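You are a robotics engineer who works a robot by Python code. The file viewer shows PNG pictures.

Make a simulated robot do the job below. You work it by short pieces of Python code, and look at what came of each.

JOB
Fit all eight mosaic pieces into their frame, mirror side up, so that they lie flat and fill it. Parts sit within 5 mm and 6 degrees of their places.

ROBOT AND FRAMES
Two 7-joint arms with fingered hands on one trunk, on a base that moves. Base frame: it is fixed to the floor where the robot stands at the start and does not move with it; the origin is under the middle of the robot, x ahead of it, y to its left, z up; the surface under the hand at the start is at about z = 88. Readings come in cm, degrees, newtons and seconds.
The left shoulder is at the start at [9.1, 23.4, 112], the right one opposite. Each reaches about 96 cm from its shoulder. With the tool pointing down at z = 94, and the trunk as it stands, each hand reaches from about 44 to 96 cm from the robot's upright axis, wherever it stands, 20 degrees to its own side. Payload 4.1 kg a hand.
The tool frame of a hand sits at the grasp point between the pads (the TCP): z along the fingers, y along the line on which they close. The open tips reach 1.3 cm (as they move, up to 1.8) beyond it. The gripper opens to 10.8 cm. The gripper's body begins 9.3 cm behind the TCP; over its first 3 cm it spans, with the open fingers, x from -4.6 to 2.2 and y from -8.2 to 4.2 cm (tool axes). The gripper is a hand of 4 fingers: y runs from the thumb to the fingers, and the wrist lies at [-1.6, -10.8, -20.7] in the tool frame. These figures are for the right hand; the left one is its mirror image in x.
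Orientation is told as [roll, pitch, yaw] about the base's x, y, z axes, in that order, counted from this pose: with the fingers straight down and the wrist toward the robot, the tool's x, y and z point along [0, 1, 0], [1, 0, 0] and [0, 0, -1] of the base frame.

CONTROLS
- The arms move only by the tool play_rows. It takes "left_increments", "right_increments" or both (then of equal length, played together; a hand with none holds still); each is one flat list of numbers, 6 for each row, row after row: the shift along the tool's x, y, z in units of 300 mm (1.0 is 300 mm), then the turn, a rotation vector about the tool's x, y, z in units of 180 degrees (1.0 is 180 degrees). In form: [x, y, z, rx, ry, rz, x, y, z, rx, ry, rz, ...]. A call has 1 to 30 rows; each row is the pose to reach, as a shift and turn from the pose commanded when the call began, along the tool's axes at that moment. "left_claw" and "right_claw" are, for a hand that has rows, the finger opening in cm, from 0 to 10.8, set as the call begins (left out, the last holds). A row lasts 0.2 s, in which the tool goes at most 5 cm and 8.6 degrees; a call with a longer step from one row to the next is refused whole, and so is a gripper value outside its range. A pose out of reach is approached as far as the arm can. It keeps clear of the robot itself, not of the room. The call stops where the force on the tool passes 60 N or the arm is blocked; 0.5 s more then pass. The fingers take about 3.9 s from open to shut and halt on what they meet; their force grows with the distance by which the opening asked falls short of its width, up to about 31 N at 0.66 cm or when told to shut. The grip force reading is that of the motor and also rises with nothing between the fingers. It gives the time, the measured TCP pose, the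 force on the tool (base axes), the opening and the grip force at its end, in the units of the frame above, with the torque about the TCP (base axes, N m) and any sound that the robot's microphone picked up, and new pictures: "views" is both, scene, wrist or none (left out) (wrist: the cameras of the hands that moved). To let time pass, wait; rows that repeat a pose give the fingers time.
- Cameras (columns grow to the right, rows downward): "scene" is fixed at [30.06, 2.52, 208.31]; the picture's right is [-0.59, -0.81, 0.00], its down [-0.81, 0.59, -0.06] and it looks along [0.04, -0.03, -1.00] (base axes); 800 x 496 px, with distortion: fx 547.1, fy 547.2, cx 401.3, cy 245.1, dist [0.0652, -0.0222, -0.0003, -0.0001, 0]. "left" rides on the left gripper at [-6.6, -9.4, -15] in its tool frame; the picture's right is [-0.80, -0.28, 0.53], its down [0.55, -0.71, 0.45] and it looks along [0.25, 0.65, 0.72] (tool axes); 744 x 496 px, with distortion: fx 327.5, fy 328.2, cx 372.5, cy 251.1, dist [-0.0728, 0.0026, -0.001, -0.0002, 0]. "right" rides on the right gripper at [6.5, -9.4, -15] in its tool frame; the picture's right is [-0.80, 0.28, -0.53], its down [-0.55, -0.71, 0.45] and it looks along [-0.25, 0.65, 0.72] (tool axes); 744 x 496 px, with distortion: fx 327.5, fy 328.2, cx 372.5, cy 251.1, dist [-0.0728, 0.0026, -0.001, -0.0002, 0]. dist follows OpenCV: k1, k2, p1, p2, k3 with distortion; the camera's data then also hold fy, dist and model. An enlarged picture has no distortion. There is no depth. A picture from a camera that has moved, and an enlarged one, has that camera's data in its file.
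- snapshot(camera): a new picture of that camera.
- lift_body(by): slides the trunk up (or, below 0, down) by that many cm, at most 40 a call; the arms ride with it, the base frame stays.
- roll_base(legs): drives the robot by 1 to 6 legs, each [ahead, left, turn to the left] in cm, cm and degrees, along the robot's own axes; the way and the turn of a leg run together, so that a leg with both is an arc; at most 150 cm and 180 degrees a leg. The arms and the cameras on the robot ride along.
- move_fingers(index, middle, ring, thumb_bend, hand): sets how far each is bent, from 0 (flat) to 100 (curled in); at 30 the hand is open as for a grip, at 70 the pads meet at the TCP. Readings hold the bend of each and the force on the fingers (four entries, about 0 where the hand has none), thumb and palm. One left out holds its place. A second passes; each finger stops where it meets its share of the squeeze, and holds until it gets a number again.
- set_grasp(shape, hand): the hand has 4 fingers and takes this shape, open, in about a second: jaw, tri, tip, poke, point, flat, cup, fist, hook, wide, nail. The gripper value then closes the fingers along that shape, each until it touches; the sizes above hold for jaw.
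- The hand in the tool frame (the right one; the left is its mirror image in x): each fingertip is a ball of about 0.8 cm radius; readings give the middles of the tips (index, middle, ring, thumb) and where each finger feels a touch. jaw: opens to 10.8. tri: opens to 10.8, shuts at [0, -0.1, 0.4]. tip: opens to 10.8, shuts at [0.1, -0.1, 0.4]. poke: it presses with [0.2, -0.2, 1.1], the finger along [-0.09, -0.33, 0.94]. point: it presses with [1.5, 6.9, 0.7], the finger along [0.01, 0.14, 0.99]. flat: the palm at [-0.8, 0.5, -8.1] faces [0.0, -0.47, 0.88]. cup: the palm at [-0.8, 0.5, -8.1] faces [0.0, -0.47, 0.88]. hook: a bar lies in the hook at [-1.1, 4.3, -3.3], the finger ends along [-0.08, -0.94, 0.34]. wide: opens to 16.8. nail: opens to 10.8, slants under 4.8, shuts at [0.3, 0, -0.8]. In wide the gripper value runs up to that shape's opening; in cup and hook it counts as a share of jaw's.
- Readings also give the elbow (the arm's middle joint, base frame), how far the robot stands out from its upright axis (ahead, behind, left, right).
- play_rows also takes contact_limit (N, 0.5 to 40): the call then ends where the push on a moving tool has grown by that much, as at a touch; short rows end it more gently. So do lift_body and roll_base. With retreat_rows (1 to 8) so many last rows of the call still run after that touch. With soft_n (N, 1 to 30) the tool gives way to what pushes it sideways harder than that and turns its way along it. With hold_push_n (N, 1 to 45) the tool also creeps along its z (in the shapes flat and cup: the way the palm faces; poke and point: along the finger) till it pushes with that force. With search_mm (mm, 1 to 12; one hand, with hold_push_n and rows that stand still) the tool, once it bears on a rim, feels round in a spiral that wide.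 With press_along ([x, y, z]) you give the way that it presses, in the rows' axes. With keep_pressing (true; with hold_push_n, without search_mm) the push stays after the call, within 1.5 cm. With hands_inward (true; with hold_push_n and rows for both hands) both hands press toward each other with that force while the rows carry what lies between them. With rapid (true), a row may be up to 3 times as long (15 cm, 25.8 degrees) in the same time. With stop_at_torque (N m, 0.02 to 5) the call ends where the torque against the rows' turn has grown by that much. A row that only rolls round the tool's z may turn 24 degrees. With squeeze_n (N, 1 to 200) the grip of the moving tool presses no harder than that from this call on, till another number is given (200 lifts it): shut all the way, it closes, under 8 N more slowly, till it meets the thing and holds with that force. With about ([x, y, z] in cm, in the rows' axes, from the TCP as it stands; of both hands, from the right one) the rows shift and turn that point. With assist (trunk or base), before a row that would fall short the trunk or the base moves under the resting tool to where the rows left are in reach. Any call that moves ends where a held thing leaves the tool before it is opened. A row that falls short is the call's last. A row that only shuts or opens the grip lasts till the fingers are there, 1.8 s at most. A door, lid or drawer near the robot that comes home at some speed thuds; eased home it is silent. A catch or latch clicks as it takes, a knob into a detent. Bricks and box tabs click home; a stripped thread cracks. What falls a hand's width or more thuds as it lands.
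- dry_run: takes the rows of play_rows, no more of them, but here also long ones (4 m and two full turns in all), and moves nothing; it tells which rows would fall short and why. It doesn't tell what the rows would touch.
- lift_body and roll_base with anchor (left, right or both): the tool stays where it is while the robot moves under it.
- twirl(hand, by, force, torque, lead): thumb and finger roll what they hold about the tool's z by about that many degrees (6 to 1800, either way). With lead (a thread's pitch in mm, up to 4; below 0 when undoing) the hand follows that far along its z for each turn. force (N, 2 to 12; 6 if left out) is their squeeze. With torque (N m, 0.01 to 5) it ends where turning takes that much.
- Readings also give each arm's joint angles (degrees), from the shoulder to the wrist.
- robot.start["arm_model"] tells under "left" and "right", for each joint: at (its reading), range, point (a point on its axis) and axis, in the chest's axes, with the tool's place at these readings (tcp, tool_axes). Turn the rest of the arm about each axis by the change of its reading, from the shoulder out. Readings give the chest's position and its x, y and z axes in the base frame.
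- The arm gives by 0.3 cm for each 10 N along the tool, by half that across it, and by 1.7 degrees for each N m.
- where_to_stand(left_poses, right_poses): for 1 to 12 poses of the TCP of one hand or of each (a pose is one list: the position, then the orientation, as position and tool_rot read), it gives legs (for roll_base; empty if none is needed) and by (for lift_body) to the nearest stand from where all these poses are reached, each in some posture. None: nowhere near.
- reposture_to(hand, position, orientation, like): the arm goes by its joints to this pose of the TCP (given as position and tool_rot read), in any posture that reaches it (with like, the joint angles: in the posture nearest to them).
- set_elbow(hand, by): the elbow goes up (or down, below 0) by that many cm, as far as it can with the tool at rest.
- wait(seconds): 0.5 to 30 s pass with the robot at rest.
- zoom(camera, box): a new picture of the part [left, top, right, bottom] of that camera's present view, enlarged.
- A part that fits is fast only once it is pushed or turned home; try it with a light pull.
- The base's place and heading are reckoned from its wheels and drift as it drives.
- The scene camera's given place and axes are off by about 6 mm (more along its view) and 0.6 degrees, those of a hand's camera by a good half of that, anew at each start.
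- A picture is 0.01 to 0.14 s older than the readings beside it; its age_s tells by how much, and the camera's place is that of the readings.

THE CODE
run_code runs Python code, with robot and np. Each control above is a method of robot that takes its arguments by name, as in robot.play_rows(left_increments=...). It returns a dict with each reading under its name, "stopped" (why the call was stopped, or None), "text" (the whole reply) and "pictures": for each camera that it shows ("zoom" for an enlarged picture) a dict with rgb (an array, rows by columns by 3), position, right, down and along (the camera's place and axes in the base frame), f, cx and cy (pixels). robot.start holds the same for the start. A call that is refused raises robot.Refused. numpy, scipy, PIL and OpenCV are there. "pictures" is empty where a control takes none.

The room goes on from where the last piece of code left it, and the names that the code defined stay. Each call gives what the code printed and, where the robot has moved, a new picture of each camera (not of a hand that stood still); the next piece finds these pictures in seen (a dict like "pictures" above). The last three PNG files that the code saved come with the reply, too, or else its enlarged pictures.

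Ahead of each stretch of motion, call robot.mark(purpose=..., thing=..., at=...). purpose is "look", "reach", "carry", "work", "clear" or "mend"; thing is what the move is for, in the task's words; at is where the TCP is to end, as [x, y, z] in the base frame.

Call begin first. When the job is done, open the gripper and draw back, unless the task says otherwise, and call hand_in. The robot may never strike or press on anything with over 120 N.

Request:
begin()

```text
The code runs in /workdir/runs/start0.
time: 0.0
left_position: [64.38, 23.11, 114.87]
left_tool_rot: [0.0, 0.0, 0.0]
left_force: [-0.8, 0.0, -0.3]
left_torque: [-0.01, -0.05, -0.01]
left_finger_gap: 10.77
left_grasp_force: 0.0
left_shape: jaw
left_bend: [30.0, 30.0, 30.0, 30.0]
left_finger forces: [0.1, 0.0, 0.0, 0.0, 0.1, 0.0]
left_fingertips: [[-0.94, 6.11, 0.38], [1.0, 6.22, 0.41], [2.85, 6.19, -0.01], [0.62, -6.05, 0.21]]
left_joint angles: [79.2, 62.2, -38.6, 113.8, 72.4, -101.8, 61.4]
left_elbow: [37.63, 48.7, 116.64]
right_position: [47.32, -28.56, 115.49]
right_tool_rot: [0.0, 0.1, 0.1]
right_force: [0.2, -0.5, -0.3]
right_torque: [-0.01, -0.01, 0.02]
right_finger_gap: 10.79
right_grasp_force: 0.1
right_shape: jaw
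right_bend: [30.0, 30.0, 30.0, 30.0]
right_finger forces: [0.0, 0.0, 0.0, 0.0, 0.0, 0.0]
right_fingertips: [[0.91, 6.01, 0.39], [-1.06, 6.12, 0.41], [-2.8, 6.17, -0.08], [-0.7, -6.13, 0.19]]
right_joint angles: [70.4, 80.6, -18.5, 117.0, -92.4, 105.6, -129.9]
right_elbow: [27.13, -56.67, 118.74]
trunk travel left (down, up): [-61.0, 33.0]
robot x, y, heading: [0.07, 0.02, 0.0]
stands out: [72.6, 28.9, 56.6, 64.8]
chest position: [0.51, -0.03, 110.28]
chest axes: [[1.0, 0.0, -0.0038], [0.0, 1.0, 0.0004], [0.0038, -0.0004, 1.0]]
at 0 s; pictures: scene, right, left
```

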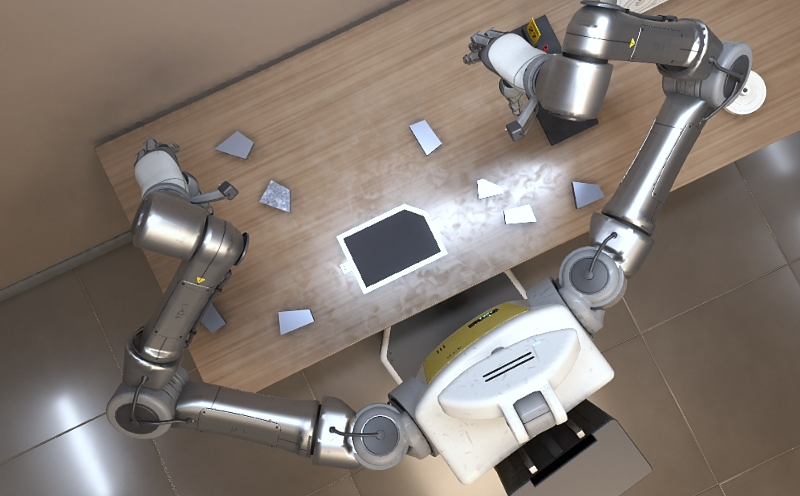

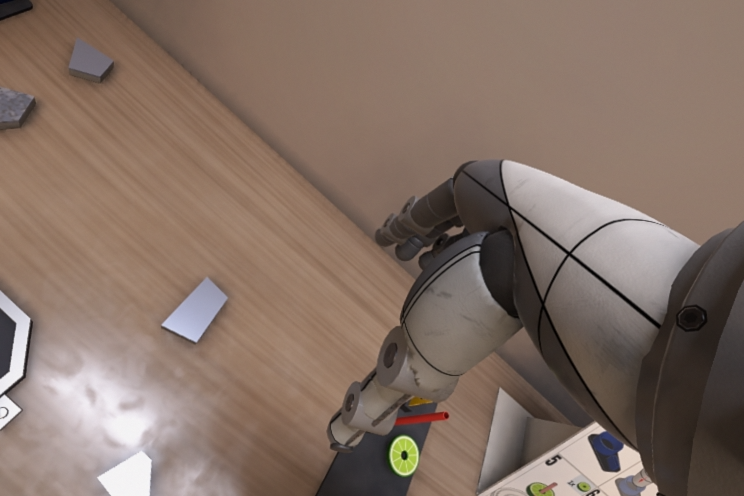

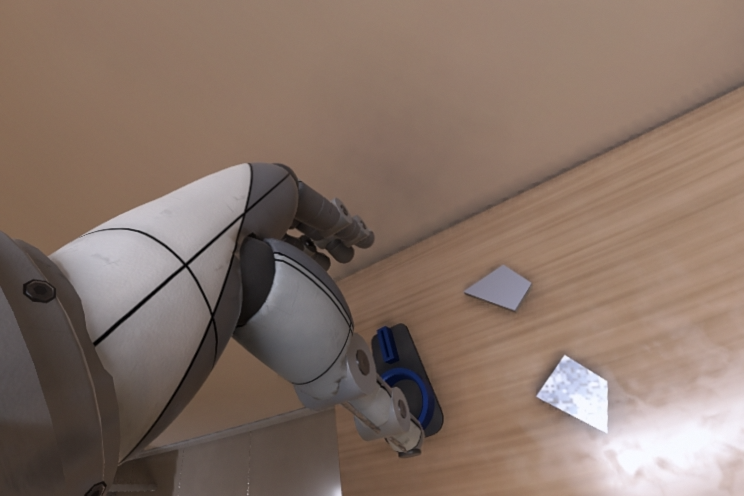

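```python
from PIL import Image
import numpy as np, json
print(robot.start.keys())
print({k:(v if k!='rgb' else v.shape) for k,v in robot.start['pictures']['scene'].items()})
print(json.dumps(robot.start['arm_model']))
def zs(cam,box,name):
    r=robot.zoom(camera=cam,box=box)
    p=r['pictures']['zoom']
    Image.fromarray(p['rgb']).save(name)
    return p
p=zs('scene',[325,185,465,305],'z_frame.png')
print({k:(v if k!='rgb' else v.shape) for k,v in p.items()})
p=zs('scene',[190,115,320,225],'z_a.png')
p=zs('scene',[460,150,620,250],'z_b.png')
```

```text
dict_keys(['stopped', 'text', 'time', 'left_position', 'left_tool_rot', 'left_force', 'left_torque', 'left_finger_gap', 'left_grasp_force', 'left_shape', 'left_bend', 'left_finger forces', 'left_fingertips', 'left_joint angles', 'left_elbow', 'right_position', 'right_tool_rot', 'right_force', 'right_torque', 'right_finger_gap', 'right_grasp_force', 'right_shape', 'right_bend', 'right_finger forces', 'right_fingertips', 'right_joint angles', 'right_elbow', 'trunk travel left (down, up)', 'robot x, y, heading', 'stands out', 'chest position', 'chest axes', 'pictures', 'arm_model'])
{'position': array([ 30.06,   2.52, 208.31]), 'right': array([-0.5912, -0.8065,  0.    ]), 'down': array([-0.8053,  0.5903, -0.0551]), 'along': array([ 0.0444, -0.0326, -0.9985]), 'f': 547.1, 'cx': 401.3, 'cy': 245.1, 'fy': 547.2, 'dist': array([ 0.0652, -0.0222, -0.0003, -0.0001,  0.    ]), 'model': 'radial', 'age_s': 0.023, 'rgb': (496, 800, 3)}
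{"left": {"at": [79.24, 62.17, -38.59, 113.75, 72.38, -101.84, 61.36], "range": [[-66.0, 170.0], [-23.0, 147.0], [-147.0, 147.0], [2.0, 144.0], [-164.0, 164.0], [-115.0, 115.0], [-172.0, 172.0]], "point": [[6.58, 16.61, 0.05], [8.71, 23.45, 1.74], [16.69, 31.65, 2.72], [37.12, 48.83, 6.66], [42.49, 41.03, 12.31], [52.61, 24.88, 25.84], [55.95, 24.88, 21.47]], "axis": [[0.0011, -0.9555, -0.2951], [0.1831, -0.2899, 0.9394], [-0.6946, -0.7144, -0.0851], [0.4296, -0.317, -0.8456], [-0.2484, 0.8588, -0.4481], [-0.6974, -0.4796, -0.5325], [-0.6069, 0.0003, 0.7947]], "slides": [false, false, false, false, false, false, false], "tcp": [63.57, 23.25, 5.22], "tool_axes": [[-0.0001, 1.0, -0.0004], [1.0, 0.0001, 0.0064], [0.0064, -0.0004, -1.0]]}, "right": {"at": [70.41, 80.57, -18.46, 116.96, -92.44, 105.63, -129.93], "range": [[-66.0, 170.0], [-23.0, 147.0], [-147.0, 147.0], [2.0, 144.0], [-164.0, 164.0], [-115.0, 115.0], [-172.0, 172.0]], "point": [[6.58, -16.52, 0.06], [8.62, -23.45, 1.45], [13.47, -33.77, 2.86], [26.6, -56.68, 8.43], [32.08, -50.87, 16.03], [35.46, -30.1, 26.22], [38.8, -30.1, 21.85]], "axis": [[-0.0011, -0.9552, 0.2959], [-0.3318, -0.2788, -0.9012], [0.4217, -0.8984, 0.1227], [-0.6954, -0.2336, 0.6796], [0.3275, 0.7388, 0.589], [-0.6095, 0.6416, -0.4658], [0.607, -0.0002, -0.7947]], "slides": [false, false, false, false, false, false, false], "tcp": [46.42, -28.49, 5.6], "tool_axes": [[-0.0002, 1.0, -0.0004], [1.0, 0.0002, 0.0065], [0.0065, -0.0004, -1.0]]}}
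{'position': array([ 30.06,   2.52, 208.31]), 'right': array([-0.5912, -0.8065,  0.    ]), 'down': array([-0.8053,  0.5903, -0.0551]), 'along': array([ 0.0444, -0.0326, -0.9985]), 'f': 2278.4, 'cx': 426.1, 'cy': 249.8, 'age_s': 0.023, 'rgb': (499, 800, 3)}
at 0 s; pictures: z_frame.png, z_a.png, z_b.png
```

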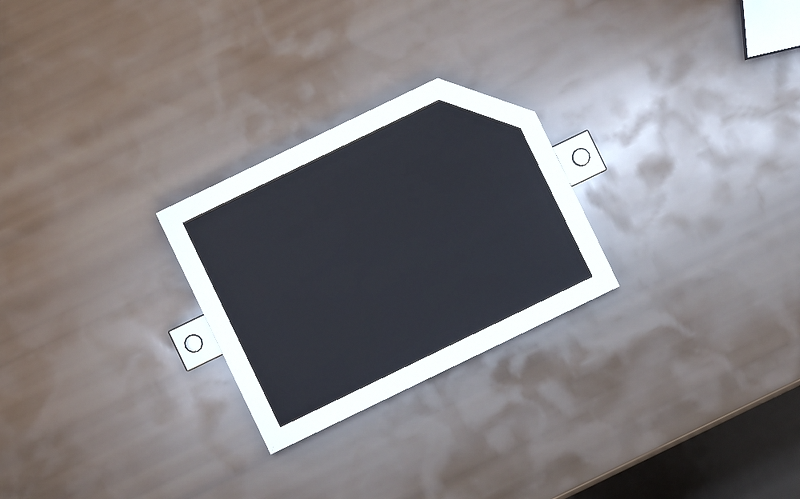

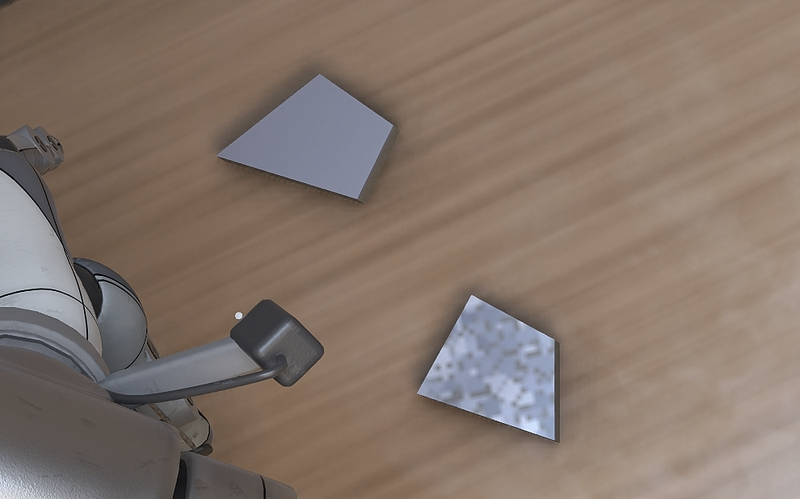

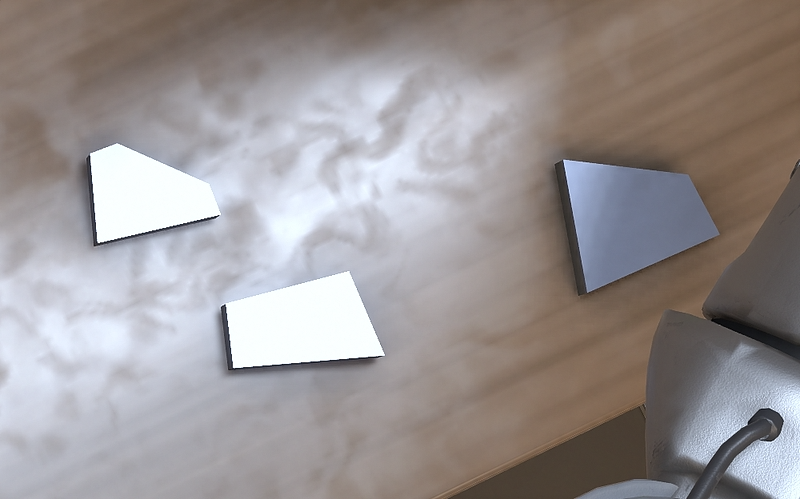

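```python
Z={}
cent={'A':(235,145),'B':(276,196),'C':(425,137),'D':(489,189),'E':(519,214),'F':(587,194),'G':(295,321),'H':(212,318),'frame':(392,248)}
for k,(u,v) in cent.items():
    w=66 if k!='frame' else 80
    h=w*0.62
    r=robot.zoom(camera='scene',box=[u-w,v-h,u+w,v+h]); Z[k]=r['pictures']['zoom']
    print(k,Z[k]['f'],Z[k]['cx'],Z[k]['cy'],Z[k]['rgb'].shape, Z[k]['along'])
ims=[Z[k]['rgb'][75:425,225:575] for k in 'ABCDEFGH']
Image.fromarray(np.vstack([np.hstack(ims[:4]),np.hstack(ims[4:])])).save('all.png')
ZL=zs('left',[440,240,660,450],'zl.png')
ZR=zs('right',[0,20,180,140],'zr.png')
```

```text
A 3348.2 1407.6 857.1 (499, 800, 3) [ 0.0444 -0.0326 -0.9985]
B 3345.0 1160.9 548.5 (499, 800, 3) [ 0.0444 -0.0326 -0.9985]
C 3324.6 256.5 903.4 (499, 800, 3) [ 0.0444 -0.0326 -0.9985]
D 3332.7 -131.9 590.5 (499, 800, 3) [ 0.0444 -0.0326 -0.9985]
E 3345.0 -315.6 439.3 (499, 800, 3) [ 0.0444 -0.0326 -0.9985]
F 3351.5 -726.6 560.5 (499, 800, 3) [ 0.0444 -0.0326 -0.9985]
G 3338.8 1044.9 -211.9 (499, 800, 3) [ 0.0444 -0.0326 -0.9985]
H 3351.5 1547.3 -194.0 (499, 800, 3) [ 0.0444 -0.0326 -0.9985]
frame 2739.4 446.5 234.9 (499, 800, 3) [ 0.0444 -0.0326 -0.9985]
at 0 s; pictures: all.png, zl.png, zr.png
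```

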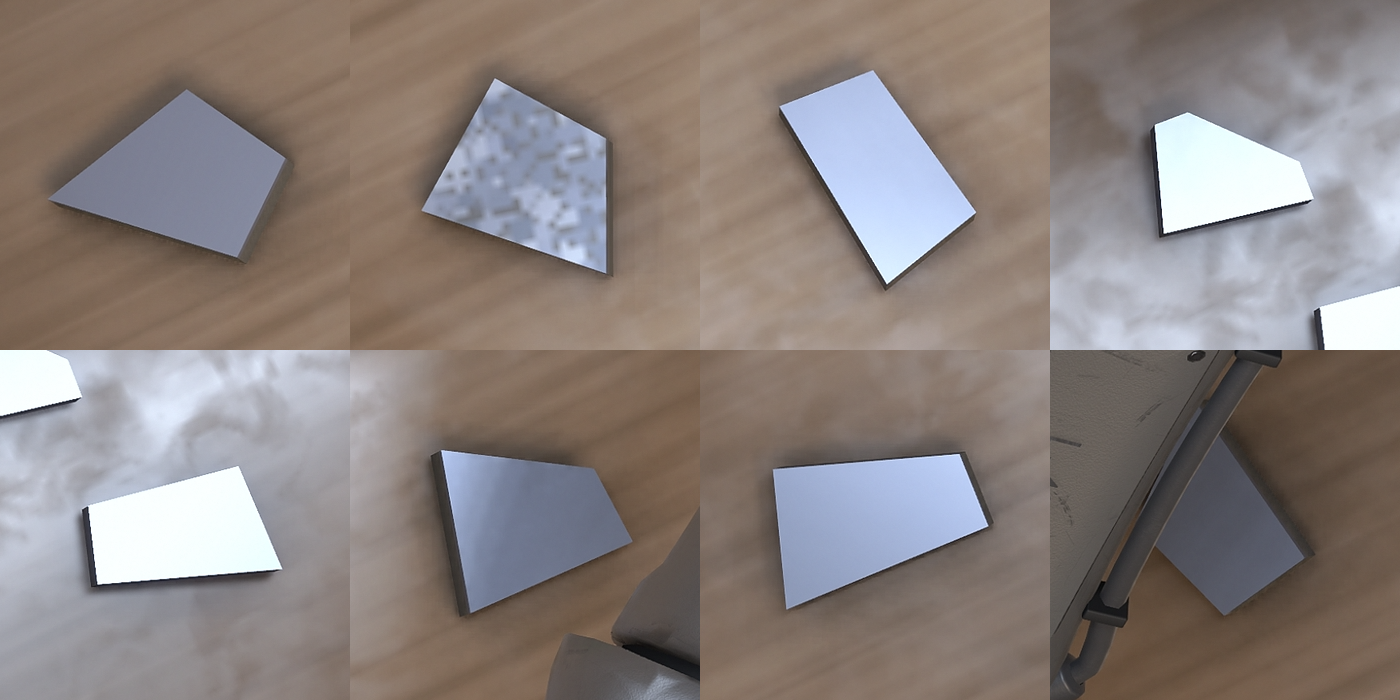

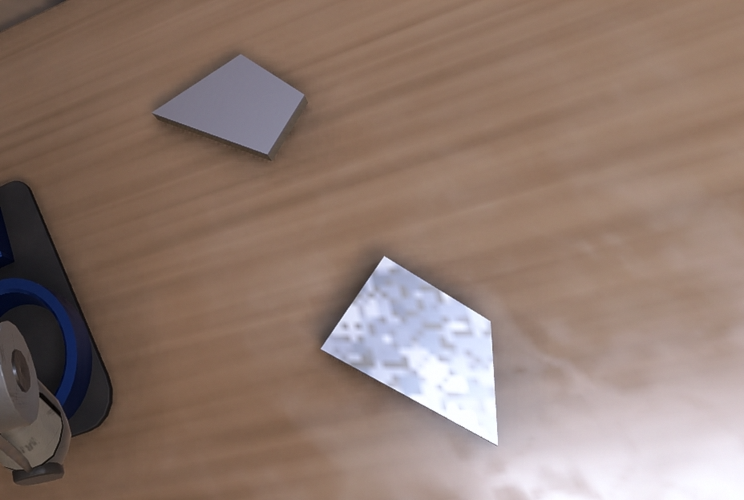

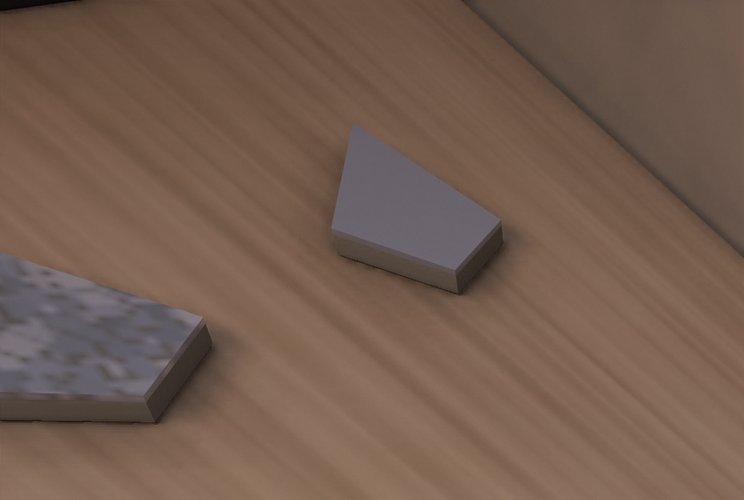

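```python
import cv2
from scipy import ndimage as ndi
from scipy.spatial.transform import Rotation as Rot
def camR(p): return np.array([p['right'],p['down'],p['along']],float).T
def ray(p,uv):
    uv=np.atleast_2d(np.array(uv,float))
    if 'dist' in p:
        K=np.array([[p['f'],0,p['cx']],[0,p.get('fy',p['f']),p['cy']],[0,0,1]])
        n=cv2.undistortPoints(uv.reshape(-1,1,2),K,np.array(p['dist'],float)).reshape(-1,2)
    else: n=(uv-[p['cx'],p['cy']])/p['f']
    return np.c_[n,np.ones(len(n))]@camR(p).T
def back(p,uv,z):
    d=ray(p,uv); o=np.array(p['position'],float)
    return o+d*((z-o[2])/d[:,2])[:,None]
def proj(p,X):
    X=np.atleast_2d(np.array(X,float)); c=(X-p['position'])@np.linalg.inv(camR(p)).T
    if 'dist' in p:
        K=np.array([[p['f'],0,p['cx']],[0,p.get('fy',p['f']),p['cy']],[0,0,1]])
        return cv2.projectPoints(c,np.zeros(3),np.zeros(3),K,np.array(p['dist'],float))[0].reshape(-1,2)
    return c[:,:2]/c[:,2:]*p['f']+[p['cx'],p['cy']]
def tri(obs):
    A=np.zeros((3,3));b=np.zeros(3)
    for p,uv in obs:
        d=ray(p,uv)[0]; d/=np.linalg.norm(d); M=np.eye(3)-np.outer(d,d); A+=M;b+=M@p['position']
    X=np.linalg.solve(A,b)
    res=[]
    for p,uv in obs:
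        d=ray(p,uv)[0]; d/=np.linalg.norm(d); res.append(np.linalg.norm(np.cross(X-p['position'],d)))
    return X,np.round(res,2)
def refine(img,poly,w=3.0,it=2,ret=False):
    g=img.astype(float); poly=np.array(poly,float); n=len(poly)
    for _ in range(it):
        lines=[];rs=[]
        for i in range(n):
            a,b=poly[i],poly[(i+1)%n]; L=np.linalg.norm(b-a); t=(b-a)/L; nn=np.array([t[1],-t[0]])
            ss=np.linspace(0.12,0.88,max(8,int(L/2))); off=np.arange(-w,w+0.01,0.25)
            P=a+ss[:,None,None]*(b-a)+off[None,:,None]*nn
            v=np.stack([ndi.map_coordinates(g[...,c],[P[...,1],P[...,0]],order=1) for c in range(3)],-1)
            v=ndi.gaussian_filter(v,(1,2,0),mode='nearest')
            gr=np.linalg.norm(np.gradient(v,axis=1),axis=-1)
            j=gr.argmax(1); pts=P[np.arange(len(ss)),j]
            vx,vy,x0,y0=cv2.fitLine(pts.astype(np.float32),cv2.DIST_HUBER,0.3,0.01,0.01).ravel()
            lines.append((np.array([x0,y0]),np.array([vx,vy]))); rs.append(np.median(np.abs((pts-[x0,y0])@[vy,-vx])))
        new=[]
        for i in range(n):
            (p1,d1),(p2,d2)=lines[i-1],lines[i]
            s=np.linalg.solve(np.c_[d1,-d2],p2-p1); new.append(p1+s[0]*d1)
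        poly=np.array(new,float)
    return (poly,np.round(rs,2)) if ret else poly
raw={'A':[(49,200),(187,89),(286,158),(238,258)],'B':[(422,210),(495,78),(606,139),(606,273)],'C':[(779,107),(873,70),(975,212),(887,285)],
'D':[(1155,126),(1188,112),(1299,162),(1312,199),(1164,233)],'E':[(88,506),(238,466),(282,568),(97,584)],'F':[(442,451),(594,468),(633,541),(471,613)],'G':[(773,468),(961,454),(988,525),(786,609)]}
PX={}
for i,k in enumerate('ABCDEFG'):
    q=np.array(raw[k],float)-[350*(i%4),350*(i//4)]+[225,75]
    PX[k],rs=refine(Z[k]['rgb'],q,2.5,ret=True); print(k,np.round(PX[k]-q,1).tolist(),rs)
# triangulate
Al=refine(ZL['rgb'],[(152,113),(241,54),(304,95),(269,154)]); Ar=refine(ZR['rgb'],[(353,123),(502,221),(456,270),(331,229)],2)
Bl=refine(ZL['rgb'],[(321,348),(384,256),(491,321),(497,445)])
for i in range(4):
    print('A',tri([(Z['A'],PX['A'][i]),(ZL,Al[i])]),tri([(Z['A'],PX['A'][i]),(ZR,Ar[i])]),tri([(ZL,Al[i]),(ZR,Ar[i])]))
for i in range(4): print('B',tri([(Z['B'],PX['B'][i]),(ZL,Bl[i])]))
ZR2=zs('right',[130,260,260,360],'zr2.png')
ZR3=zs('right',[0,280,220,496],'zr3.png')
```

```text
A [[-2.2, -1.2], [-0.9, -0.3], [-0.9, -0.3], [-1.4, -1.0]] [0. 0. 0. 0.]
B [[-1.3, 0.2], [-0.7, -0.2], [-0.5, -1.2], [-0.5, 0.0]] [0. 0. 0. 0.]
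C [[-0.4, -1.1], [-0.5, -0.3], [0.9, -0.0], [-0.5, -1.3]] [0. 0. 0. 0.]
D [[-0.9, -1.7], [-0.8, -0.2], [-0.3, -0.9], [1.7, -0.4], [-0.7, 0.2]] [0. 0. 0. 0. 0.]
E [[-0.4, -1.0], [0.1, -0.4], [-0.1, 0.7], [-0.2, 0.1]] [0. 0. 0. 0.]
F [[-1.3, -1.4], [-0.6, -0.1], [-0.4, 0.3], [-1.1, -0.2]] [0. 0. 0. 0.]
G [[-0.6, 0.7], [-2.0, -0.6], [0.1, 0.9], [-0.1, 0.1]] [0. 0. 0. 0.]
A (array([78.20895427, 20.55790574, 85.47782785]), array([0.9, 0.9])) (array([75.80029556, 19.08080119, 90.43425079]), array([0.2, 0.2])) (array([77.11261994, 21.03784975, 88.5755812 ]), array([0.19, 0.19]))
A (array([79.90613884, 13.8295904 , 82.53712778]), array([0.65, 0.65])) (array([76.06876243, 12.79973552, 90.50875218]), array([0.21, 0.21])) (array([77.40580039, 14.50419489, 88.6349214 ]), array([0.18, 0.18]))
A (array([76.27534414, 12.21177354, 79.95977236]), array([0.37, 0.37])) (array([71.94201945, 11.37754938, 90.57219741]), array([0.2, 0.2])) (array([73.10193247, 13.0233717 , 88.69855102]), array([0.19, 0.19]))
A (array([76.13480968, 16.55072463, 74.21657641]), array([0.32, 0.32])) (array([70.07964169, 14.82033089, 90.53332051]), array([0.18, 0.18])) (array([71.1587438 , 16.5960752 , 88.68058043]), array([0.2, 0.2]))
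B (array([62.51302698, 19.5307235 , 83.25232892]), array([0.79, 0.79]))
B (array([66.08430658, 14.21185249, 79.19956718]), array([0.4, 0.4]))
B (array([60.54218341, 11.95302384, 83.28710673]), array([0.54, 0.54]))
B (array([55.90139428, 14.9783842 , 85.77695486]), array([0.73, 0.73]))
at 0 s; pictures: zr2.png, zr3.png
```

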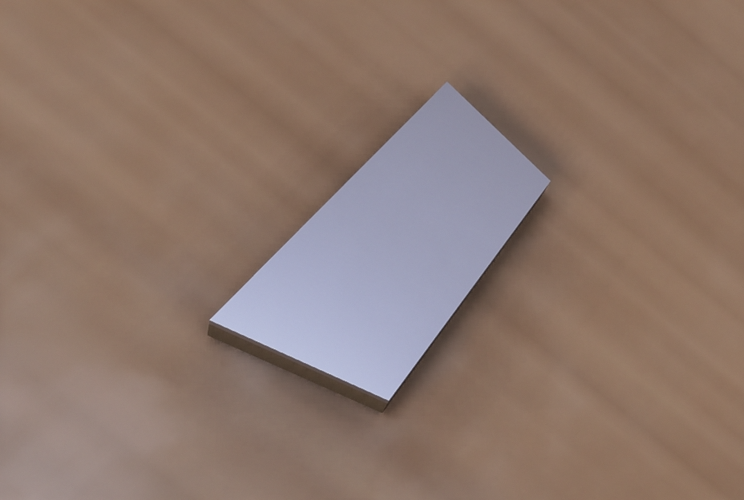

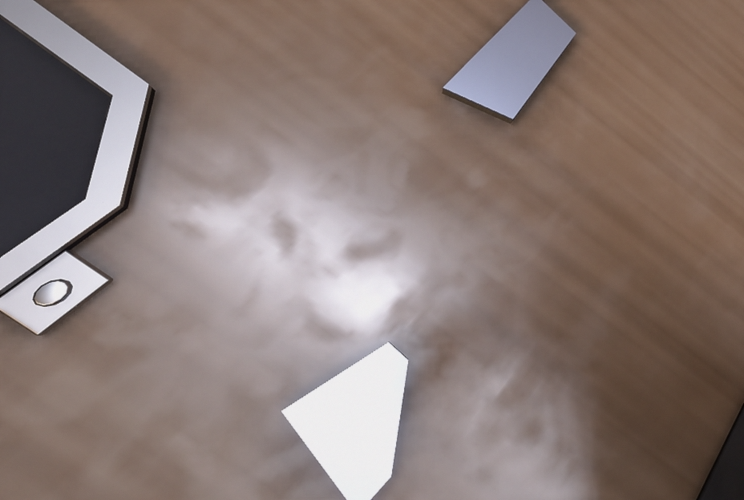

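```python
Image.fromarray(Z['frame']['rgb']).save('fr.png')
pf=Z['frame']
def conv(uv): # from first frame zoom
    return (np.array(uv,float)-[426.1,249.8])/2278.4*pf['f']+[pf['cx'],pf['cy']]
PX['in']=refine(pf['rgb'],conv([(183,222),(439,99),(522,128),(592,276),(281,427)]),3)
PX['out']=refine(pf['rgb'],conv([(156,213),(438,78),(537,112),(619,286),(272,454)]),3)
Z['in']=Z['out']=pf
def area(P): return 0.5*np.sum(P[:,0]*np.roll(P[:,1],-1)-P[:,1]*np.roll(P[:,0],-1))
def desc(P):
    e=np.roll(P,-1,0)-P; L=np.linalg.norm(e,axis=1); a=np.degrees(np.arctan2(e[:,1],e[:,0]))
    ang=180-np.abs((a-np.roll(a,1)+180)%360-180)
    return 'L',np.round(L,2).tolist(),'ang',np.round(ang,1).tolist(),'dir',np.round(a,1).tolist(),'area',round(area(P),2)
W={}
for k in PX:
    W[k]=back(Z[k],PX[k],88.8)[:,:2]; print(k,np.round(W[k],2).tolist(),*desc(W[k]))
hq=np.array([(1155,547),(1224,614),(1304,557),(1222,438)],float)-[1050,350]+[225,75]
print(back(Z['H'],hq,88.8)[:,:2],desc(back(Z['H'],hq,88.8)[:,:2]))
print(sum(area(W[k]) for k in 'ABCDEFG'))
```

```text
A [[76.62, 19.22], [76.93, 12.83], [72.76, 11.41], [70.84, 14.92]] L [6.39, 4.41, 4.0, 7.2] ang [56.2, 106.0, 99.8, 97.9] dir [-87.2, -161.2, 118.7, 36.6] area -27.82
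B [[61.4, 18.09], [63.74, 13.17], [59.6, 11.21], [55.63, 14.06]] L [5.45, 4.58, 4.89, 7.04] ang [80.5, 90.0, 119.0, 70.6] dir [-64.6, -154.6, 144.4, 35.0] area -28.7
C [[55.62, -18.35], [54.68, -21.91], [48.23, -21.83], [48.03, -17.64]] L [3.68, 6.45, 4.19, 7.63] ang [80.5, 104.1, 93.5, 81.9] dir [-104.9, 179.3, 92.8, -5.4] area -27.32
D [[36.95, -23.19], [36.6, -24.43], [32.78, -26.61], [31.37, -26.23], [33.57, -21.1]] L [1.28, 4.4, 1.46, 5.58, 3.97] ang [106.3, 135.2, 135.1, 81.9, 81.4] dir [-105.6, -150.3, 164.8, 66.8, -31.9] area -16.16
E [[28.11, -24.02], [26.05, -29.24], [22.15, -28.27], [25.63, -22.58]] L [5.6, 4.02, 6.67, 2.87] ang [98.7, 97.6, 72.4, 91.2] dir [-111.6, 166.1, 58.5, -30.3] area -20.72
F [[24.43, -39.81], [20.66, -43.83], [17.72, -43.35], [19.12, -37.08]] L [5.51, 2.98, 6.42, 5.97] ang [74.0, 123.9, 86.6, 75.5] dir [-133.1, 170.8, 77.4, -27.1] area -25.37
G [[39.44, 28.64], [35.95, 22.96], [33.26, 23.63], [35.12, 31.14]] L [6.66, 2.77, 7.74, 4.99] ang [88.5, 107.7, 89.9, 73.9] dir [-121.6, 166.2, 76.1, -30.0] area -27.35
in [[44.13, 8.11], [41.4, -6.62], [37.66, -9.19], [29.1, -7.59], [32.42, 10.28]] L [14.98, 4.54, 8.71, 18.17, 11.92] ang [90.0, 135.0, 135.0, 90.0, 90.1] dir [-100.5, -145.5, 169.4, 79.5, -10.5] area -211.52
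out [[45.37, 8.96], [42.37, -7.22], [37.9, -10.31], [27.85, -8.45], [31.57, 11.51]] L [16.46, 5.43, 10.22, 20.3, 14.04] ang [90.0, 135.2, 134.8, 90.0, 90.1] dir [-100.5, -145.3, 169.5, 79.5, -10.5] area -277.72
[[47.53931982 43.19034903]
 [44.1659827  42.5759651 ]
 [44.12972619 39.13476216]
 [49.2806161  39.06006854]] ('L', [3.43, 3.44, 5.15, 4.48], 'ang', [102.5, 100.9, 90.2, 66.3], 'dir', [-169.7, -90.6, -0.8, 112.9], 'area', np.float64(16.37))
-173.4399179449587
at 0 s; pictures: fr.png
```

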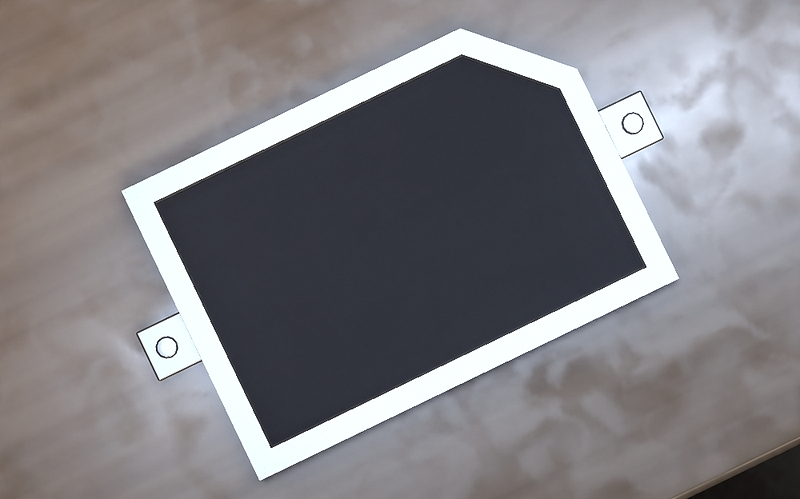

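```python
ZR4=zs('right',[0,290,124,440],'zr4.png')
ZR5=zs('right',[300,380,424,463],'zr5.png')
ZR6=zs('right',[355,190,479,273],'zr6.png')
```

```text
at 0 s; pictures: zr4.png, zr5.png, zr6.png
```

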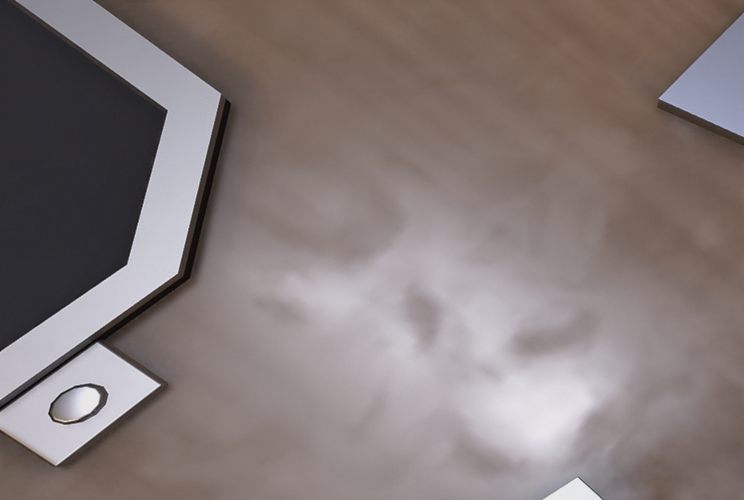

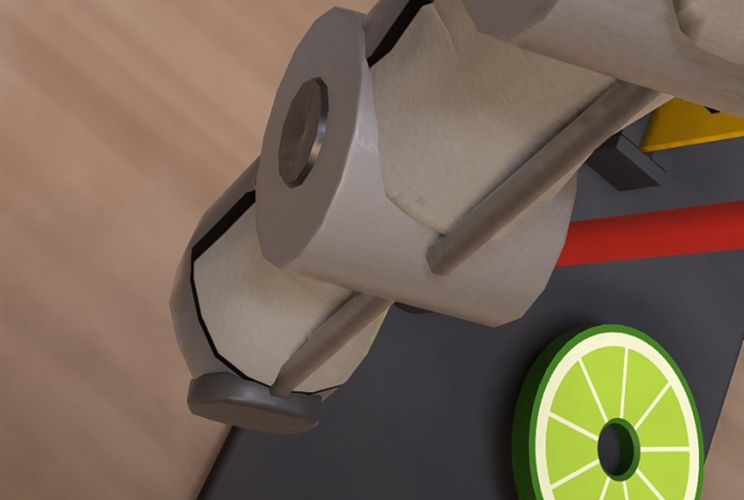

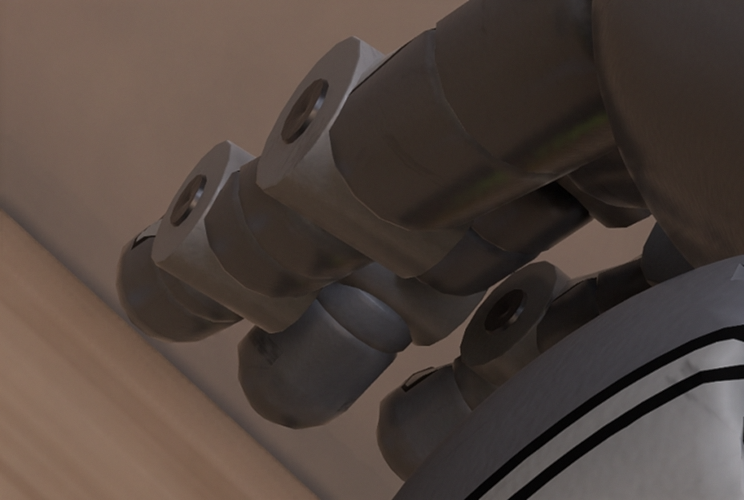

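```python
from scipy.optimize import least_squares, minimize
def height(p,top,bot,ztop):
    X=back(p,top,ztop)[0]
    r=least_squares(lambda h:proj(p,X-[0,0,h[0]])[0]-bot,[0.5]); return round(r.x[0],2),np.round(r.fun,1)
print(height(ZR,(456,270),(459,294),88.8),height(ZR,(146,399),(156,422),88.8),height(ZR,(204,318),(213,342),88.8))
print(height(ZR4,(221,93),(231,103),88.7),height(ZR4,(221,93),(226,98),88.7))
def crop(p,c,w=50,s=7,g=1.0):
    im=Image.fromarray((255*(p['rgb']/255.)**g).astype(np.uint8)).crop((int(c[0]-w),int(c[1]-w),int(c[0]+w),int(c[1]+w))).resize((int(2*w*s),int(2*w*s)),Image.BICUBIC); return np.array(im)
Image.fromarray(np.hstack([crop(ZR4,(215,105),30,10,0.6),crop(ZR,(456,270),30,10,0.6)])).save('c.png')
ZH=zs('scene',[180,295,246,340],'zh.png')
```

```text
(np.float64(1.28), array([ 0.3, -0. ])) (np.float64(1.11), array([ 0.3, -0.1])) (np.float64(1.15), array([-0.2,  0.1]))
(np.float64(1.14), array([ 0.3, -0.3])) (np.float64(0.56), array([ 0.1, -0.2]))
at 0 s; pictures: c.png, zh.png
```

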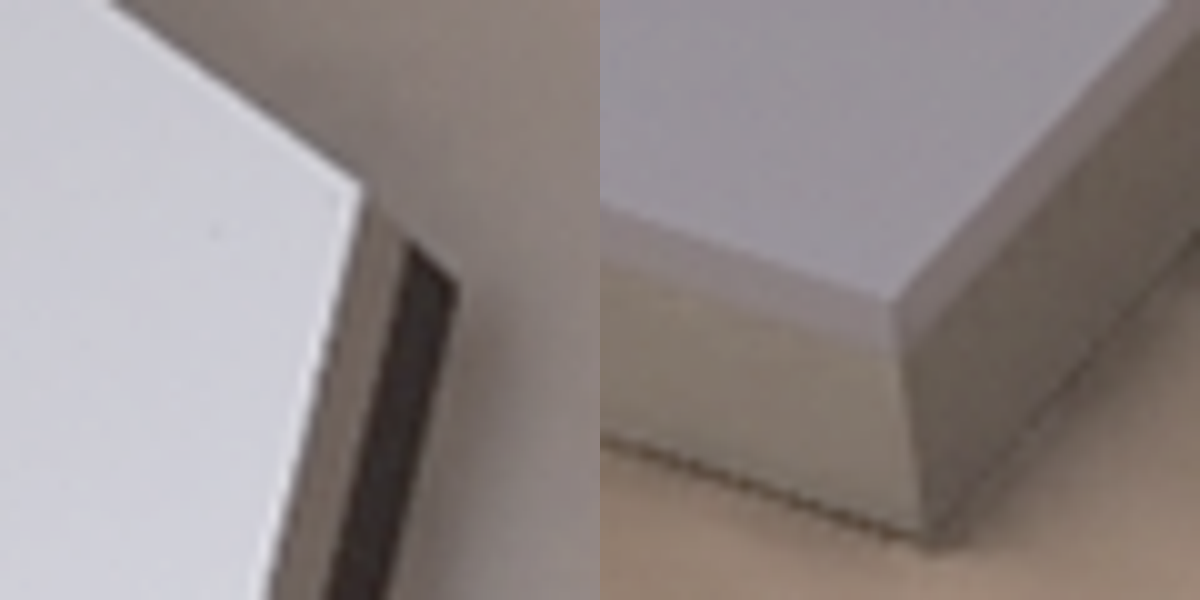

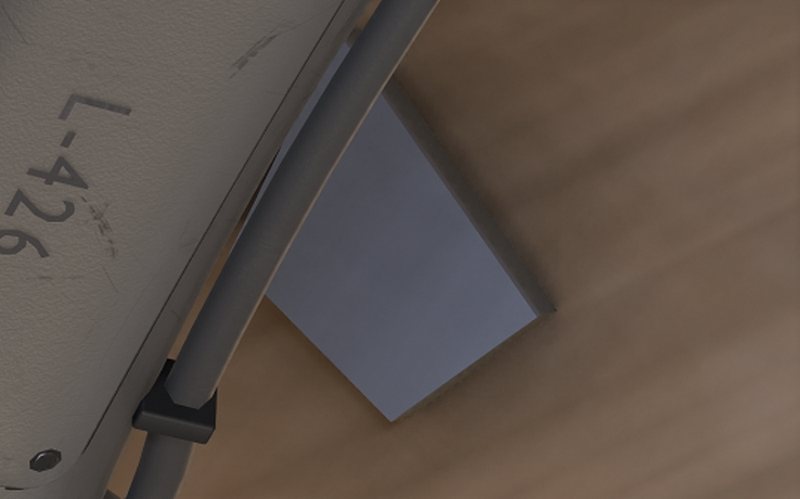

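```python
# H from visible parts
def line_is(a,b,c,d):
    a,b,c,d=map(lambda v:np.array(v,float),(a,b,c,d)); s=np.linalg.solve(np.c_[b-a,c-d],c-a); return a+s[0]*(b-a)
h=back(ZH,[(385,95),(538,316),(391,421),(267,296),(347,42),(283,147)],88.8)[:,:2]
W['H']=np.array([line_is(h[0],h[1],h[4],h[5]),h[1],h[2],line_is(h[2],h[3],h[4],h[5])]); print(W['H'],desc(W['H']))
def R2(a): a=np.radians(a); return np.array([[np.cos(a),-np.sin(a)],[np.sin(a),np.cos(a)]])
def cen(P):
    c=P[:,0]*np.roll(P[:,1],-1)-P[:,1]*np.roll(P[:,0],-1); return ((P+np.roll(P,-1,0))*c[:,None]).sum(0)/(3*c.sum())
def sd(P,i,X): # outward distance from edge i of a clockwise polygon
    a,b=P[i],P[(i+1)%len(P)]; t=(b-a)/np.linalg.norm(b-a); return (np.atleast_2d(X)-a)@np.array([-t[1],t[0]])
def ed(P,i): return P[[i,(i+1)%len(P)]]
rimc=[('H',0,4),('H',1,0),('C',0,0),('F',3,0),('D',0,0),('D',1,1),('D',2,2),('E',1,2),('G',1,2),('G',2,3),('A',1,3),('B',0,3),('B',1,4)]
adj=[('H',2,'C',3),('H',3,'B',2),('B',3,'A',2),('C',1,'F',2),('C',2,'A',3),('F',0,'D',4),('F',0,'E',3),('D',3,'E',0),('E',2,'G',0),('G',3,'A',0),('F',1,'G',0)]
K='ABCDEFGH'; d0=dict(A=-119.3,B=144.1,C=4.4,D=5,E=3.3,F=-73.4,G=3.4,H=170.1)
def solve_layout(W,adj):
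    def polys(x): return {k:(W[k]-cen(W[k]))@R2(x[3*i+2]).T+x[3*i:3*i+2] for i,k in enumerate(K)}
    def f(x):
        P=polys(x); r=[]
        for k,i,j in rimc: r+=list(-sd(W['in'],j,ed(P[k],i))-x[-1])
        for k,i,l,j in adj: r+=list(sd(P[k],i,ed(P[l],j))-x[-2])
        return np.array(r)
    x0=np.r_[np.concatenate([[37,1,d0[k]] for k in K]),0.15,0.15]
    s=least_squares(f,x0,loss='soft_l1',f_scale=0.05); return s,polys(s.x)
s,LAY=solve_layout(W,adj); print(np.round(s.x,2),np.round(s.fun,2))
def drawlay(P,name,extra=None,c=None,sc=45):
    im=np.full((760,1100,3),255,np.uint8); c=cen(W['in']) if c is None else c
    T=lambda X:np.round(np.c_[550-(np.atleast_2d(X)[:,1]-c[1])*sc,380-(np.atleast_2d(X)[:,0]-c[0])*sc]).astype(np.int32)
    for k in ('in','out'): cv2.polylines(im,[T(W[k])],True,(0,0,0),1,cv2.LINE_AA)
    for k in P:
        cv2.polylines(im,[T(P[k])],True,(200,0,0),1,cv2.LINE_AA); cv2.putText(im,k,tuple(map(int,T(cen(P[k]))[0])),0,1,(0,0,200),2)
        for i in range(len(P[k])): cv2.putText(im,str(i),tuple(map(int,T(ed(P[k],i).mean(0)*.85+.15*cen(P[k]))[0])),0,.5,(0,120,0),1)
    for X in (extra if extra is not None else []): cv2.circle(im,tuple(map(int,T(X)[0])),int(.8*sc),(0,150,150),1,cv2.LINE_AA)
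    Image.fromarray(im).save(name)
drawlay(LAY,'lay.png')
```

```text
[[50.64689131 39.03626753]
 [44.09056428 39.11724144]
 [44.12307249 42.59567422]
 [48.80225889 43.3594171 ]] ('L', [6.56, 3.48, 4.74, 4.7], 'ang', [66.2, 90.2, 99.8, 103.8], 'dir', [179.3, 89.5, 9.3, -66.9], 'area', np.float64(-22.22))
[ 3.3880e+01  1.4700e+00 -1.1959e+02  3.5020e+01  6.7500e+00  1.4368e+02
  3.9210e+01  2.6300e+00  4.7200e+00  3.8580e+01 -6.1100e+00  4.7000e+00
  3.5300e+01 -5.5100e+00  3.1500e+00  3.9150e+01 -1.5100e+00 -7.4540e+01
  3.2160e+01 -3.8500e+00  3.4100e+00  4.0470e+01  6.5300e+00  1.7038e+02
 -1.0000e-01  3.7000e-01] [ 0.01 -0.01  0.01 -0.01 -0.05 -0.07  0.18  0.3  -0.04 -0.03  0.04  0.05
 -0.02 -0.02 -0.02 -0.01  0.01  0.    0.07  0.07 -0.05 -0.03 -0.02  0.02
 -0.02  0.02 -0.02  0.02  0.12 -0.27  0.02 -0.01 -0.03  0.1  -0.09 -0.03
  0.02 -0.01  0.   -0.03  0.01 -0.01  0.   -0.01 -0.02 -0.    0.71  4.48]
at 0 s; pictures: lay.png
```

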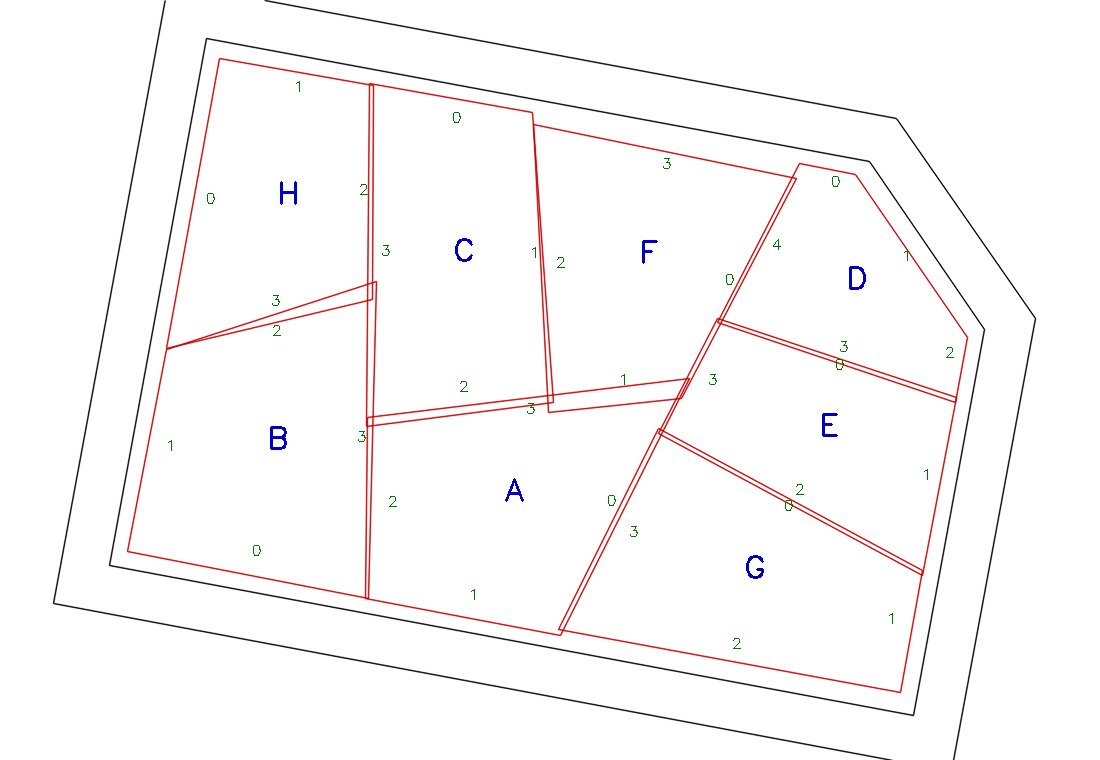

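```python
adj=[('H',2,'C',3),('H',3,'B',2),('B',3,'A',2),('C',1,'F',2),('A',3,'C',2),('F',0,'D',4),('F',0,'E',3),('D',3,'E',0),('E',2,'G',0),('A',0,'G',3),('A',3,'F',1)]
v0=W['H'][0]; dd=R2(179.3+180-61)@[1,0]
W['H'][3]=line_is(h[2],h[3],v0,v0+dd); print(desc(W['H']))
s,LAY=solve_layout(W,adj); print(np.round(s.x,2).tolist(),np.round(s.fun,2))
drawlay(LAY,'lay.png')
np.set_printoptions(suppress=True,precision=2,linewidth=160)
AM=robot.start['arm_model']
R0=np.array([[0,1,0],[1,0,0],[0,0,-1]],float).T
def rotm(rpy): return Rot.from_euler('xyz',rpy,degrees=True).as_matrix()@R0
def rpy(R): return Rot.from_matrix(R@R0.T).as_euler('xyz',degrees=True)
def axR(a,t):
    x,y,z=a; Kx=np.array([[0,-z,y],[z,0,-x],[-y,x,0]]); return np.eye(3)+np.sin(t)*Kx+(1-np.cos(t))*Kx@Kx
MOD={h_:dict(at=np.array(AM[h_]['at']),rng=np.array(AM[h_]['range']),pt=np.array(AM[h_]['point']),ax=np.array(AM[h_]['axis'])/np.linalg.norm(AM[h_]['axis'],axis=1)[:,None],tcp=np.array(AM[h_]['tcp']),R=np.array(AM[h_]['tool_axes']).T) for h_ in AM}
def fk(h_,q):
    m=MOD[h_]; R=np.eye(3); t=np.zeros(3); pts=[];axs=[]
    for i in range(7):
        pts.append(R@m['pt'][i]+t); axs.append(R@m['ax'][i])
        Ri=axR(m['ax'][i],np.radians(q[i]-m['at'][i])); t=t+R@(m['pt'][i]-Ri@m['pt'][i]); R=R@Ri
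    return R@m['tcp']+t,R@m['R'],np.array(pts),np.array(axs)
for h_ in AM:
    p,R,pts,_=fk(h_,robot.start[h_+'_joint angles']); C=np.array(robot.start['chest axes']).T
    print(C@p+robot.start['chest position'],robot.start[h_+'_position'],rpy(C@R),C@pts[3]+robot.start['chest position'])
sc=robot.start['pictures']['scene']
print('table',back(sc,[(96,147),(410,0),(245,400),(590,232),(800,135)],87.6))
print('tray r',back(sc,[(552,146),(598,122),(546,14)],88.5))
print('tray l',back(robot.start['pictures']['left'],[(372,335),(405,323),(443,425)],88.5))
```

```text
('L', [6.56, 3.48, 4.29, 4.83], 'ang', [61.0, 90.2, 99.8, 109.0], 'dir', [179.3, 89.5, 9.3, -61.7], 'area', np.float64(-21.2))
[33.76, 1.48, -119.42, 34.98, 6.92, 144.46, 39.3, 2.6, 4.65, 38.67, -6.24, 5.01, 35.24, -5.62, 3.32, 39.51, -1.63, -73.61, 31.94, -3.95, 3.41, 40.67, 6.65, 170.18, 0.05, 0.24] [ 0.01  0.02  0.07  0.06 -0.01 -0.03 -0.02  0.   -0.01 -0.01  0.03  0.01
  0.   -0.01 -0.01 -0.01 -0.   -0.01 -0.   -0.   -0.03 -0.03  0.08  0.04
 -0.01 -0.03 -0.02  0.    0.1   0.07 -0.    0.01 -0.01  0.   -0.01 -0.03
  0.    0.01 -0.01 -0.    0.    0.   -0.    0.   -0.01 -0.01 -0.01 -0.01]
[ 64.09  23.22 115.23] [64.38, 23.11, 114.87] [-0.02 -0.13  0.01] [ 37.64  48.82 116.8 ]
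[ 46.93 -28.52 115.66] [47.32, -28.56, 115.49] [-0.   -0.12  0.02] [ 27.13 -56.72 118.59]
table [[ 92.27  39.77  87.6 ]
 [ 78.56 -35.46  87.6 ]
 [ 28.38  45.51  87.6 ]
 [ 13.24 -36.55  87.6 ]
 [  3.53 -85.39  87.6 ]]
tray r [[ 33.39 -41.04  88.5 ]
 [ 31.67 -52.24  88.5 ]
 [ 57.74 -57.47  88.5 ]]
tray l [[78.56 36.31 88.5 ]
 [77.43 30.65 88.5 ]
 [62.99 31.08 88.5 ]]
at 0 s; pictures: lay.png
```

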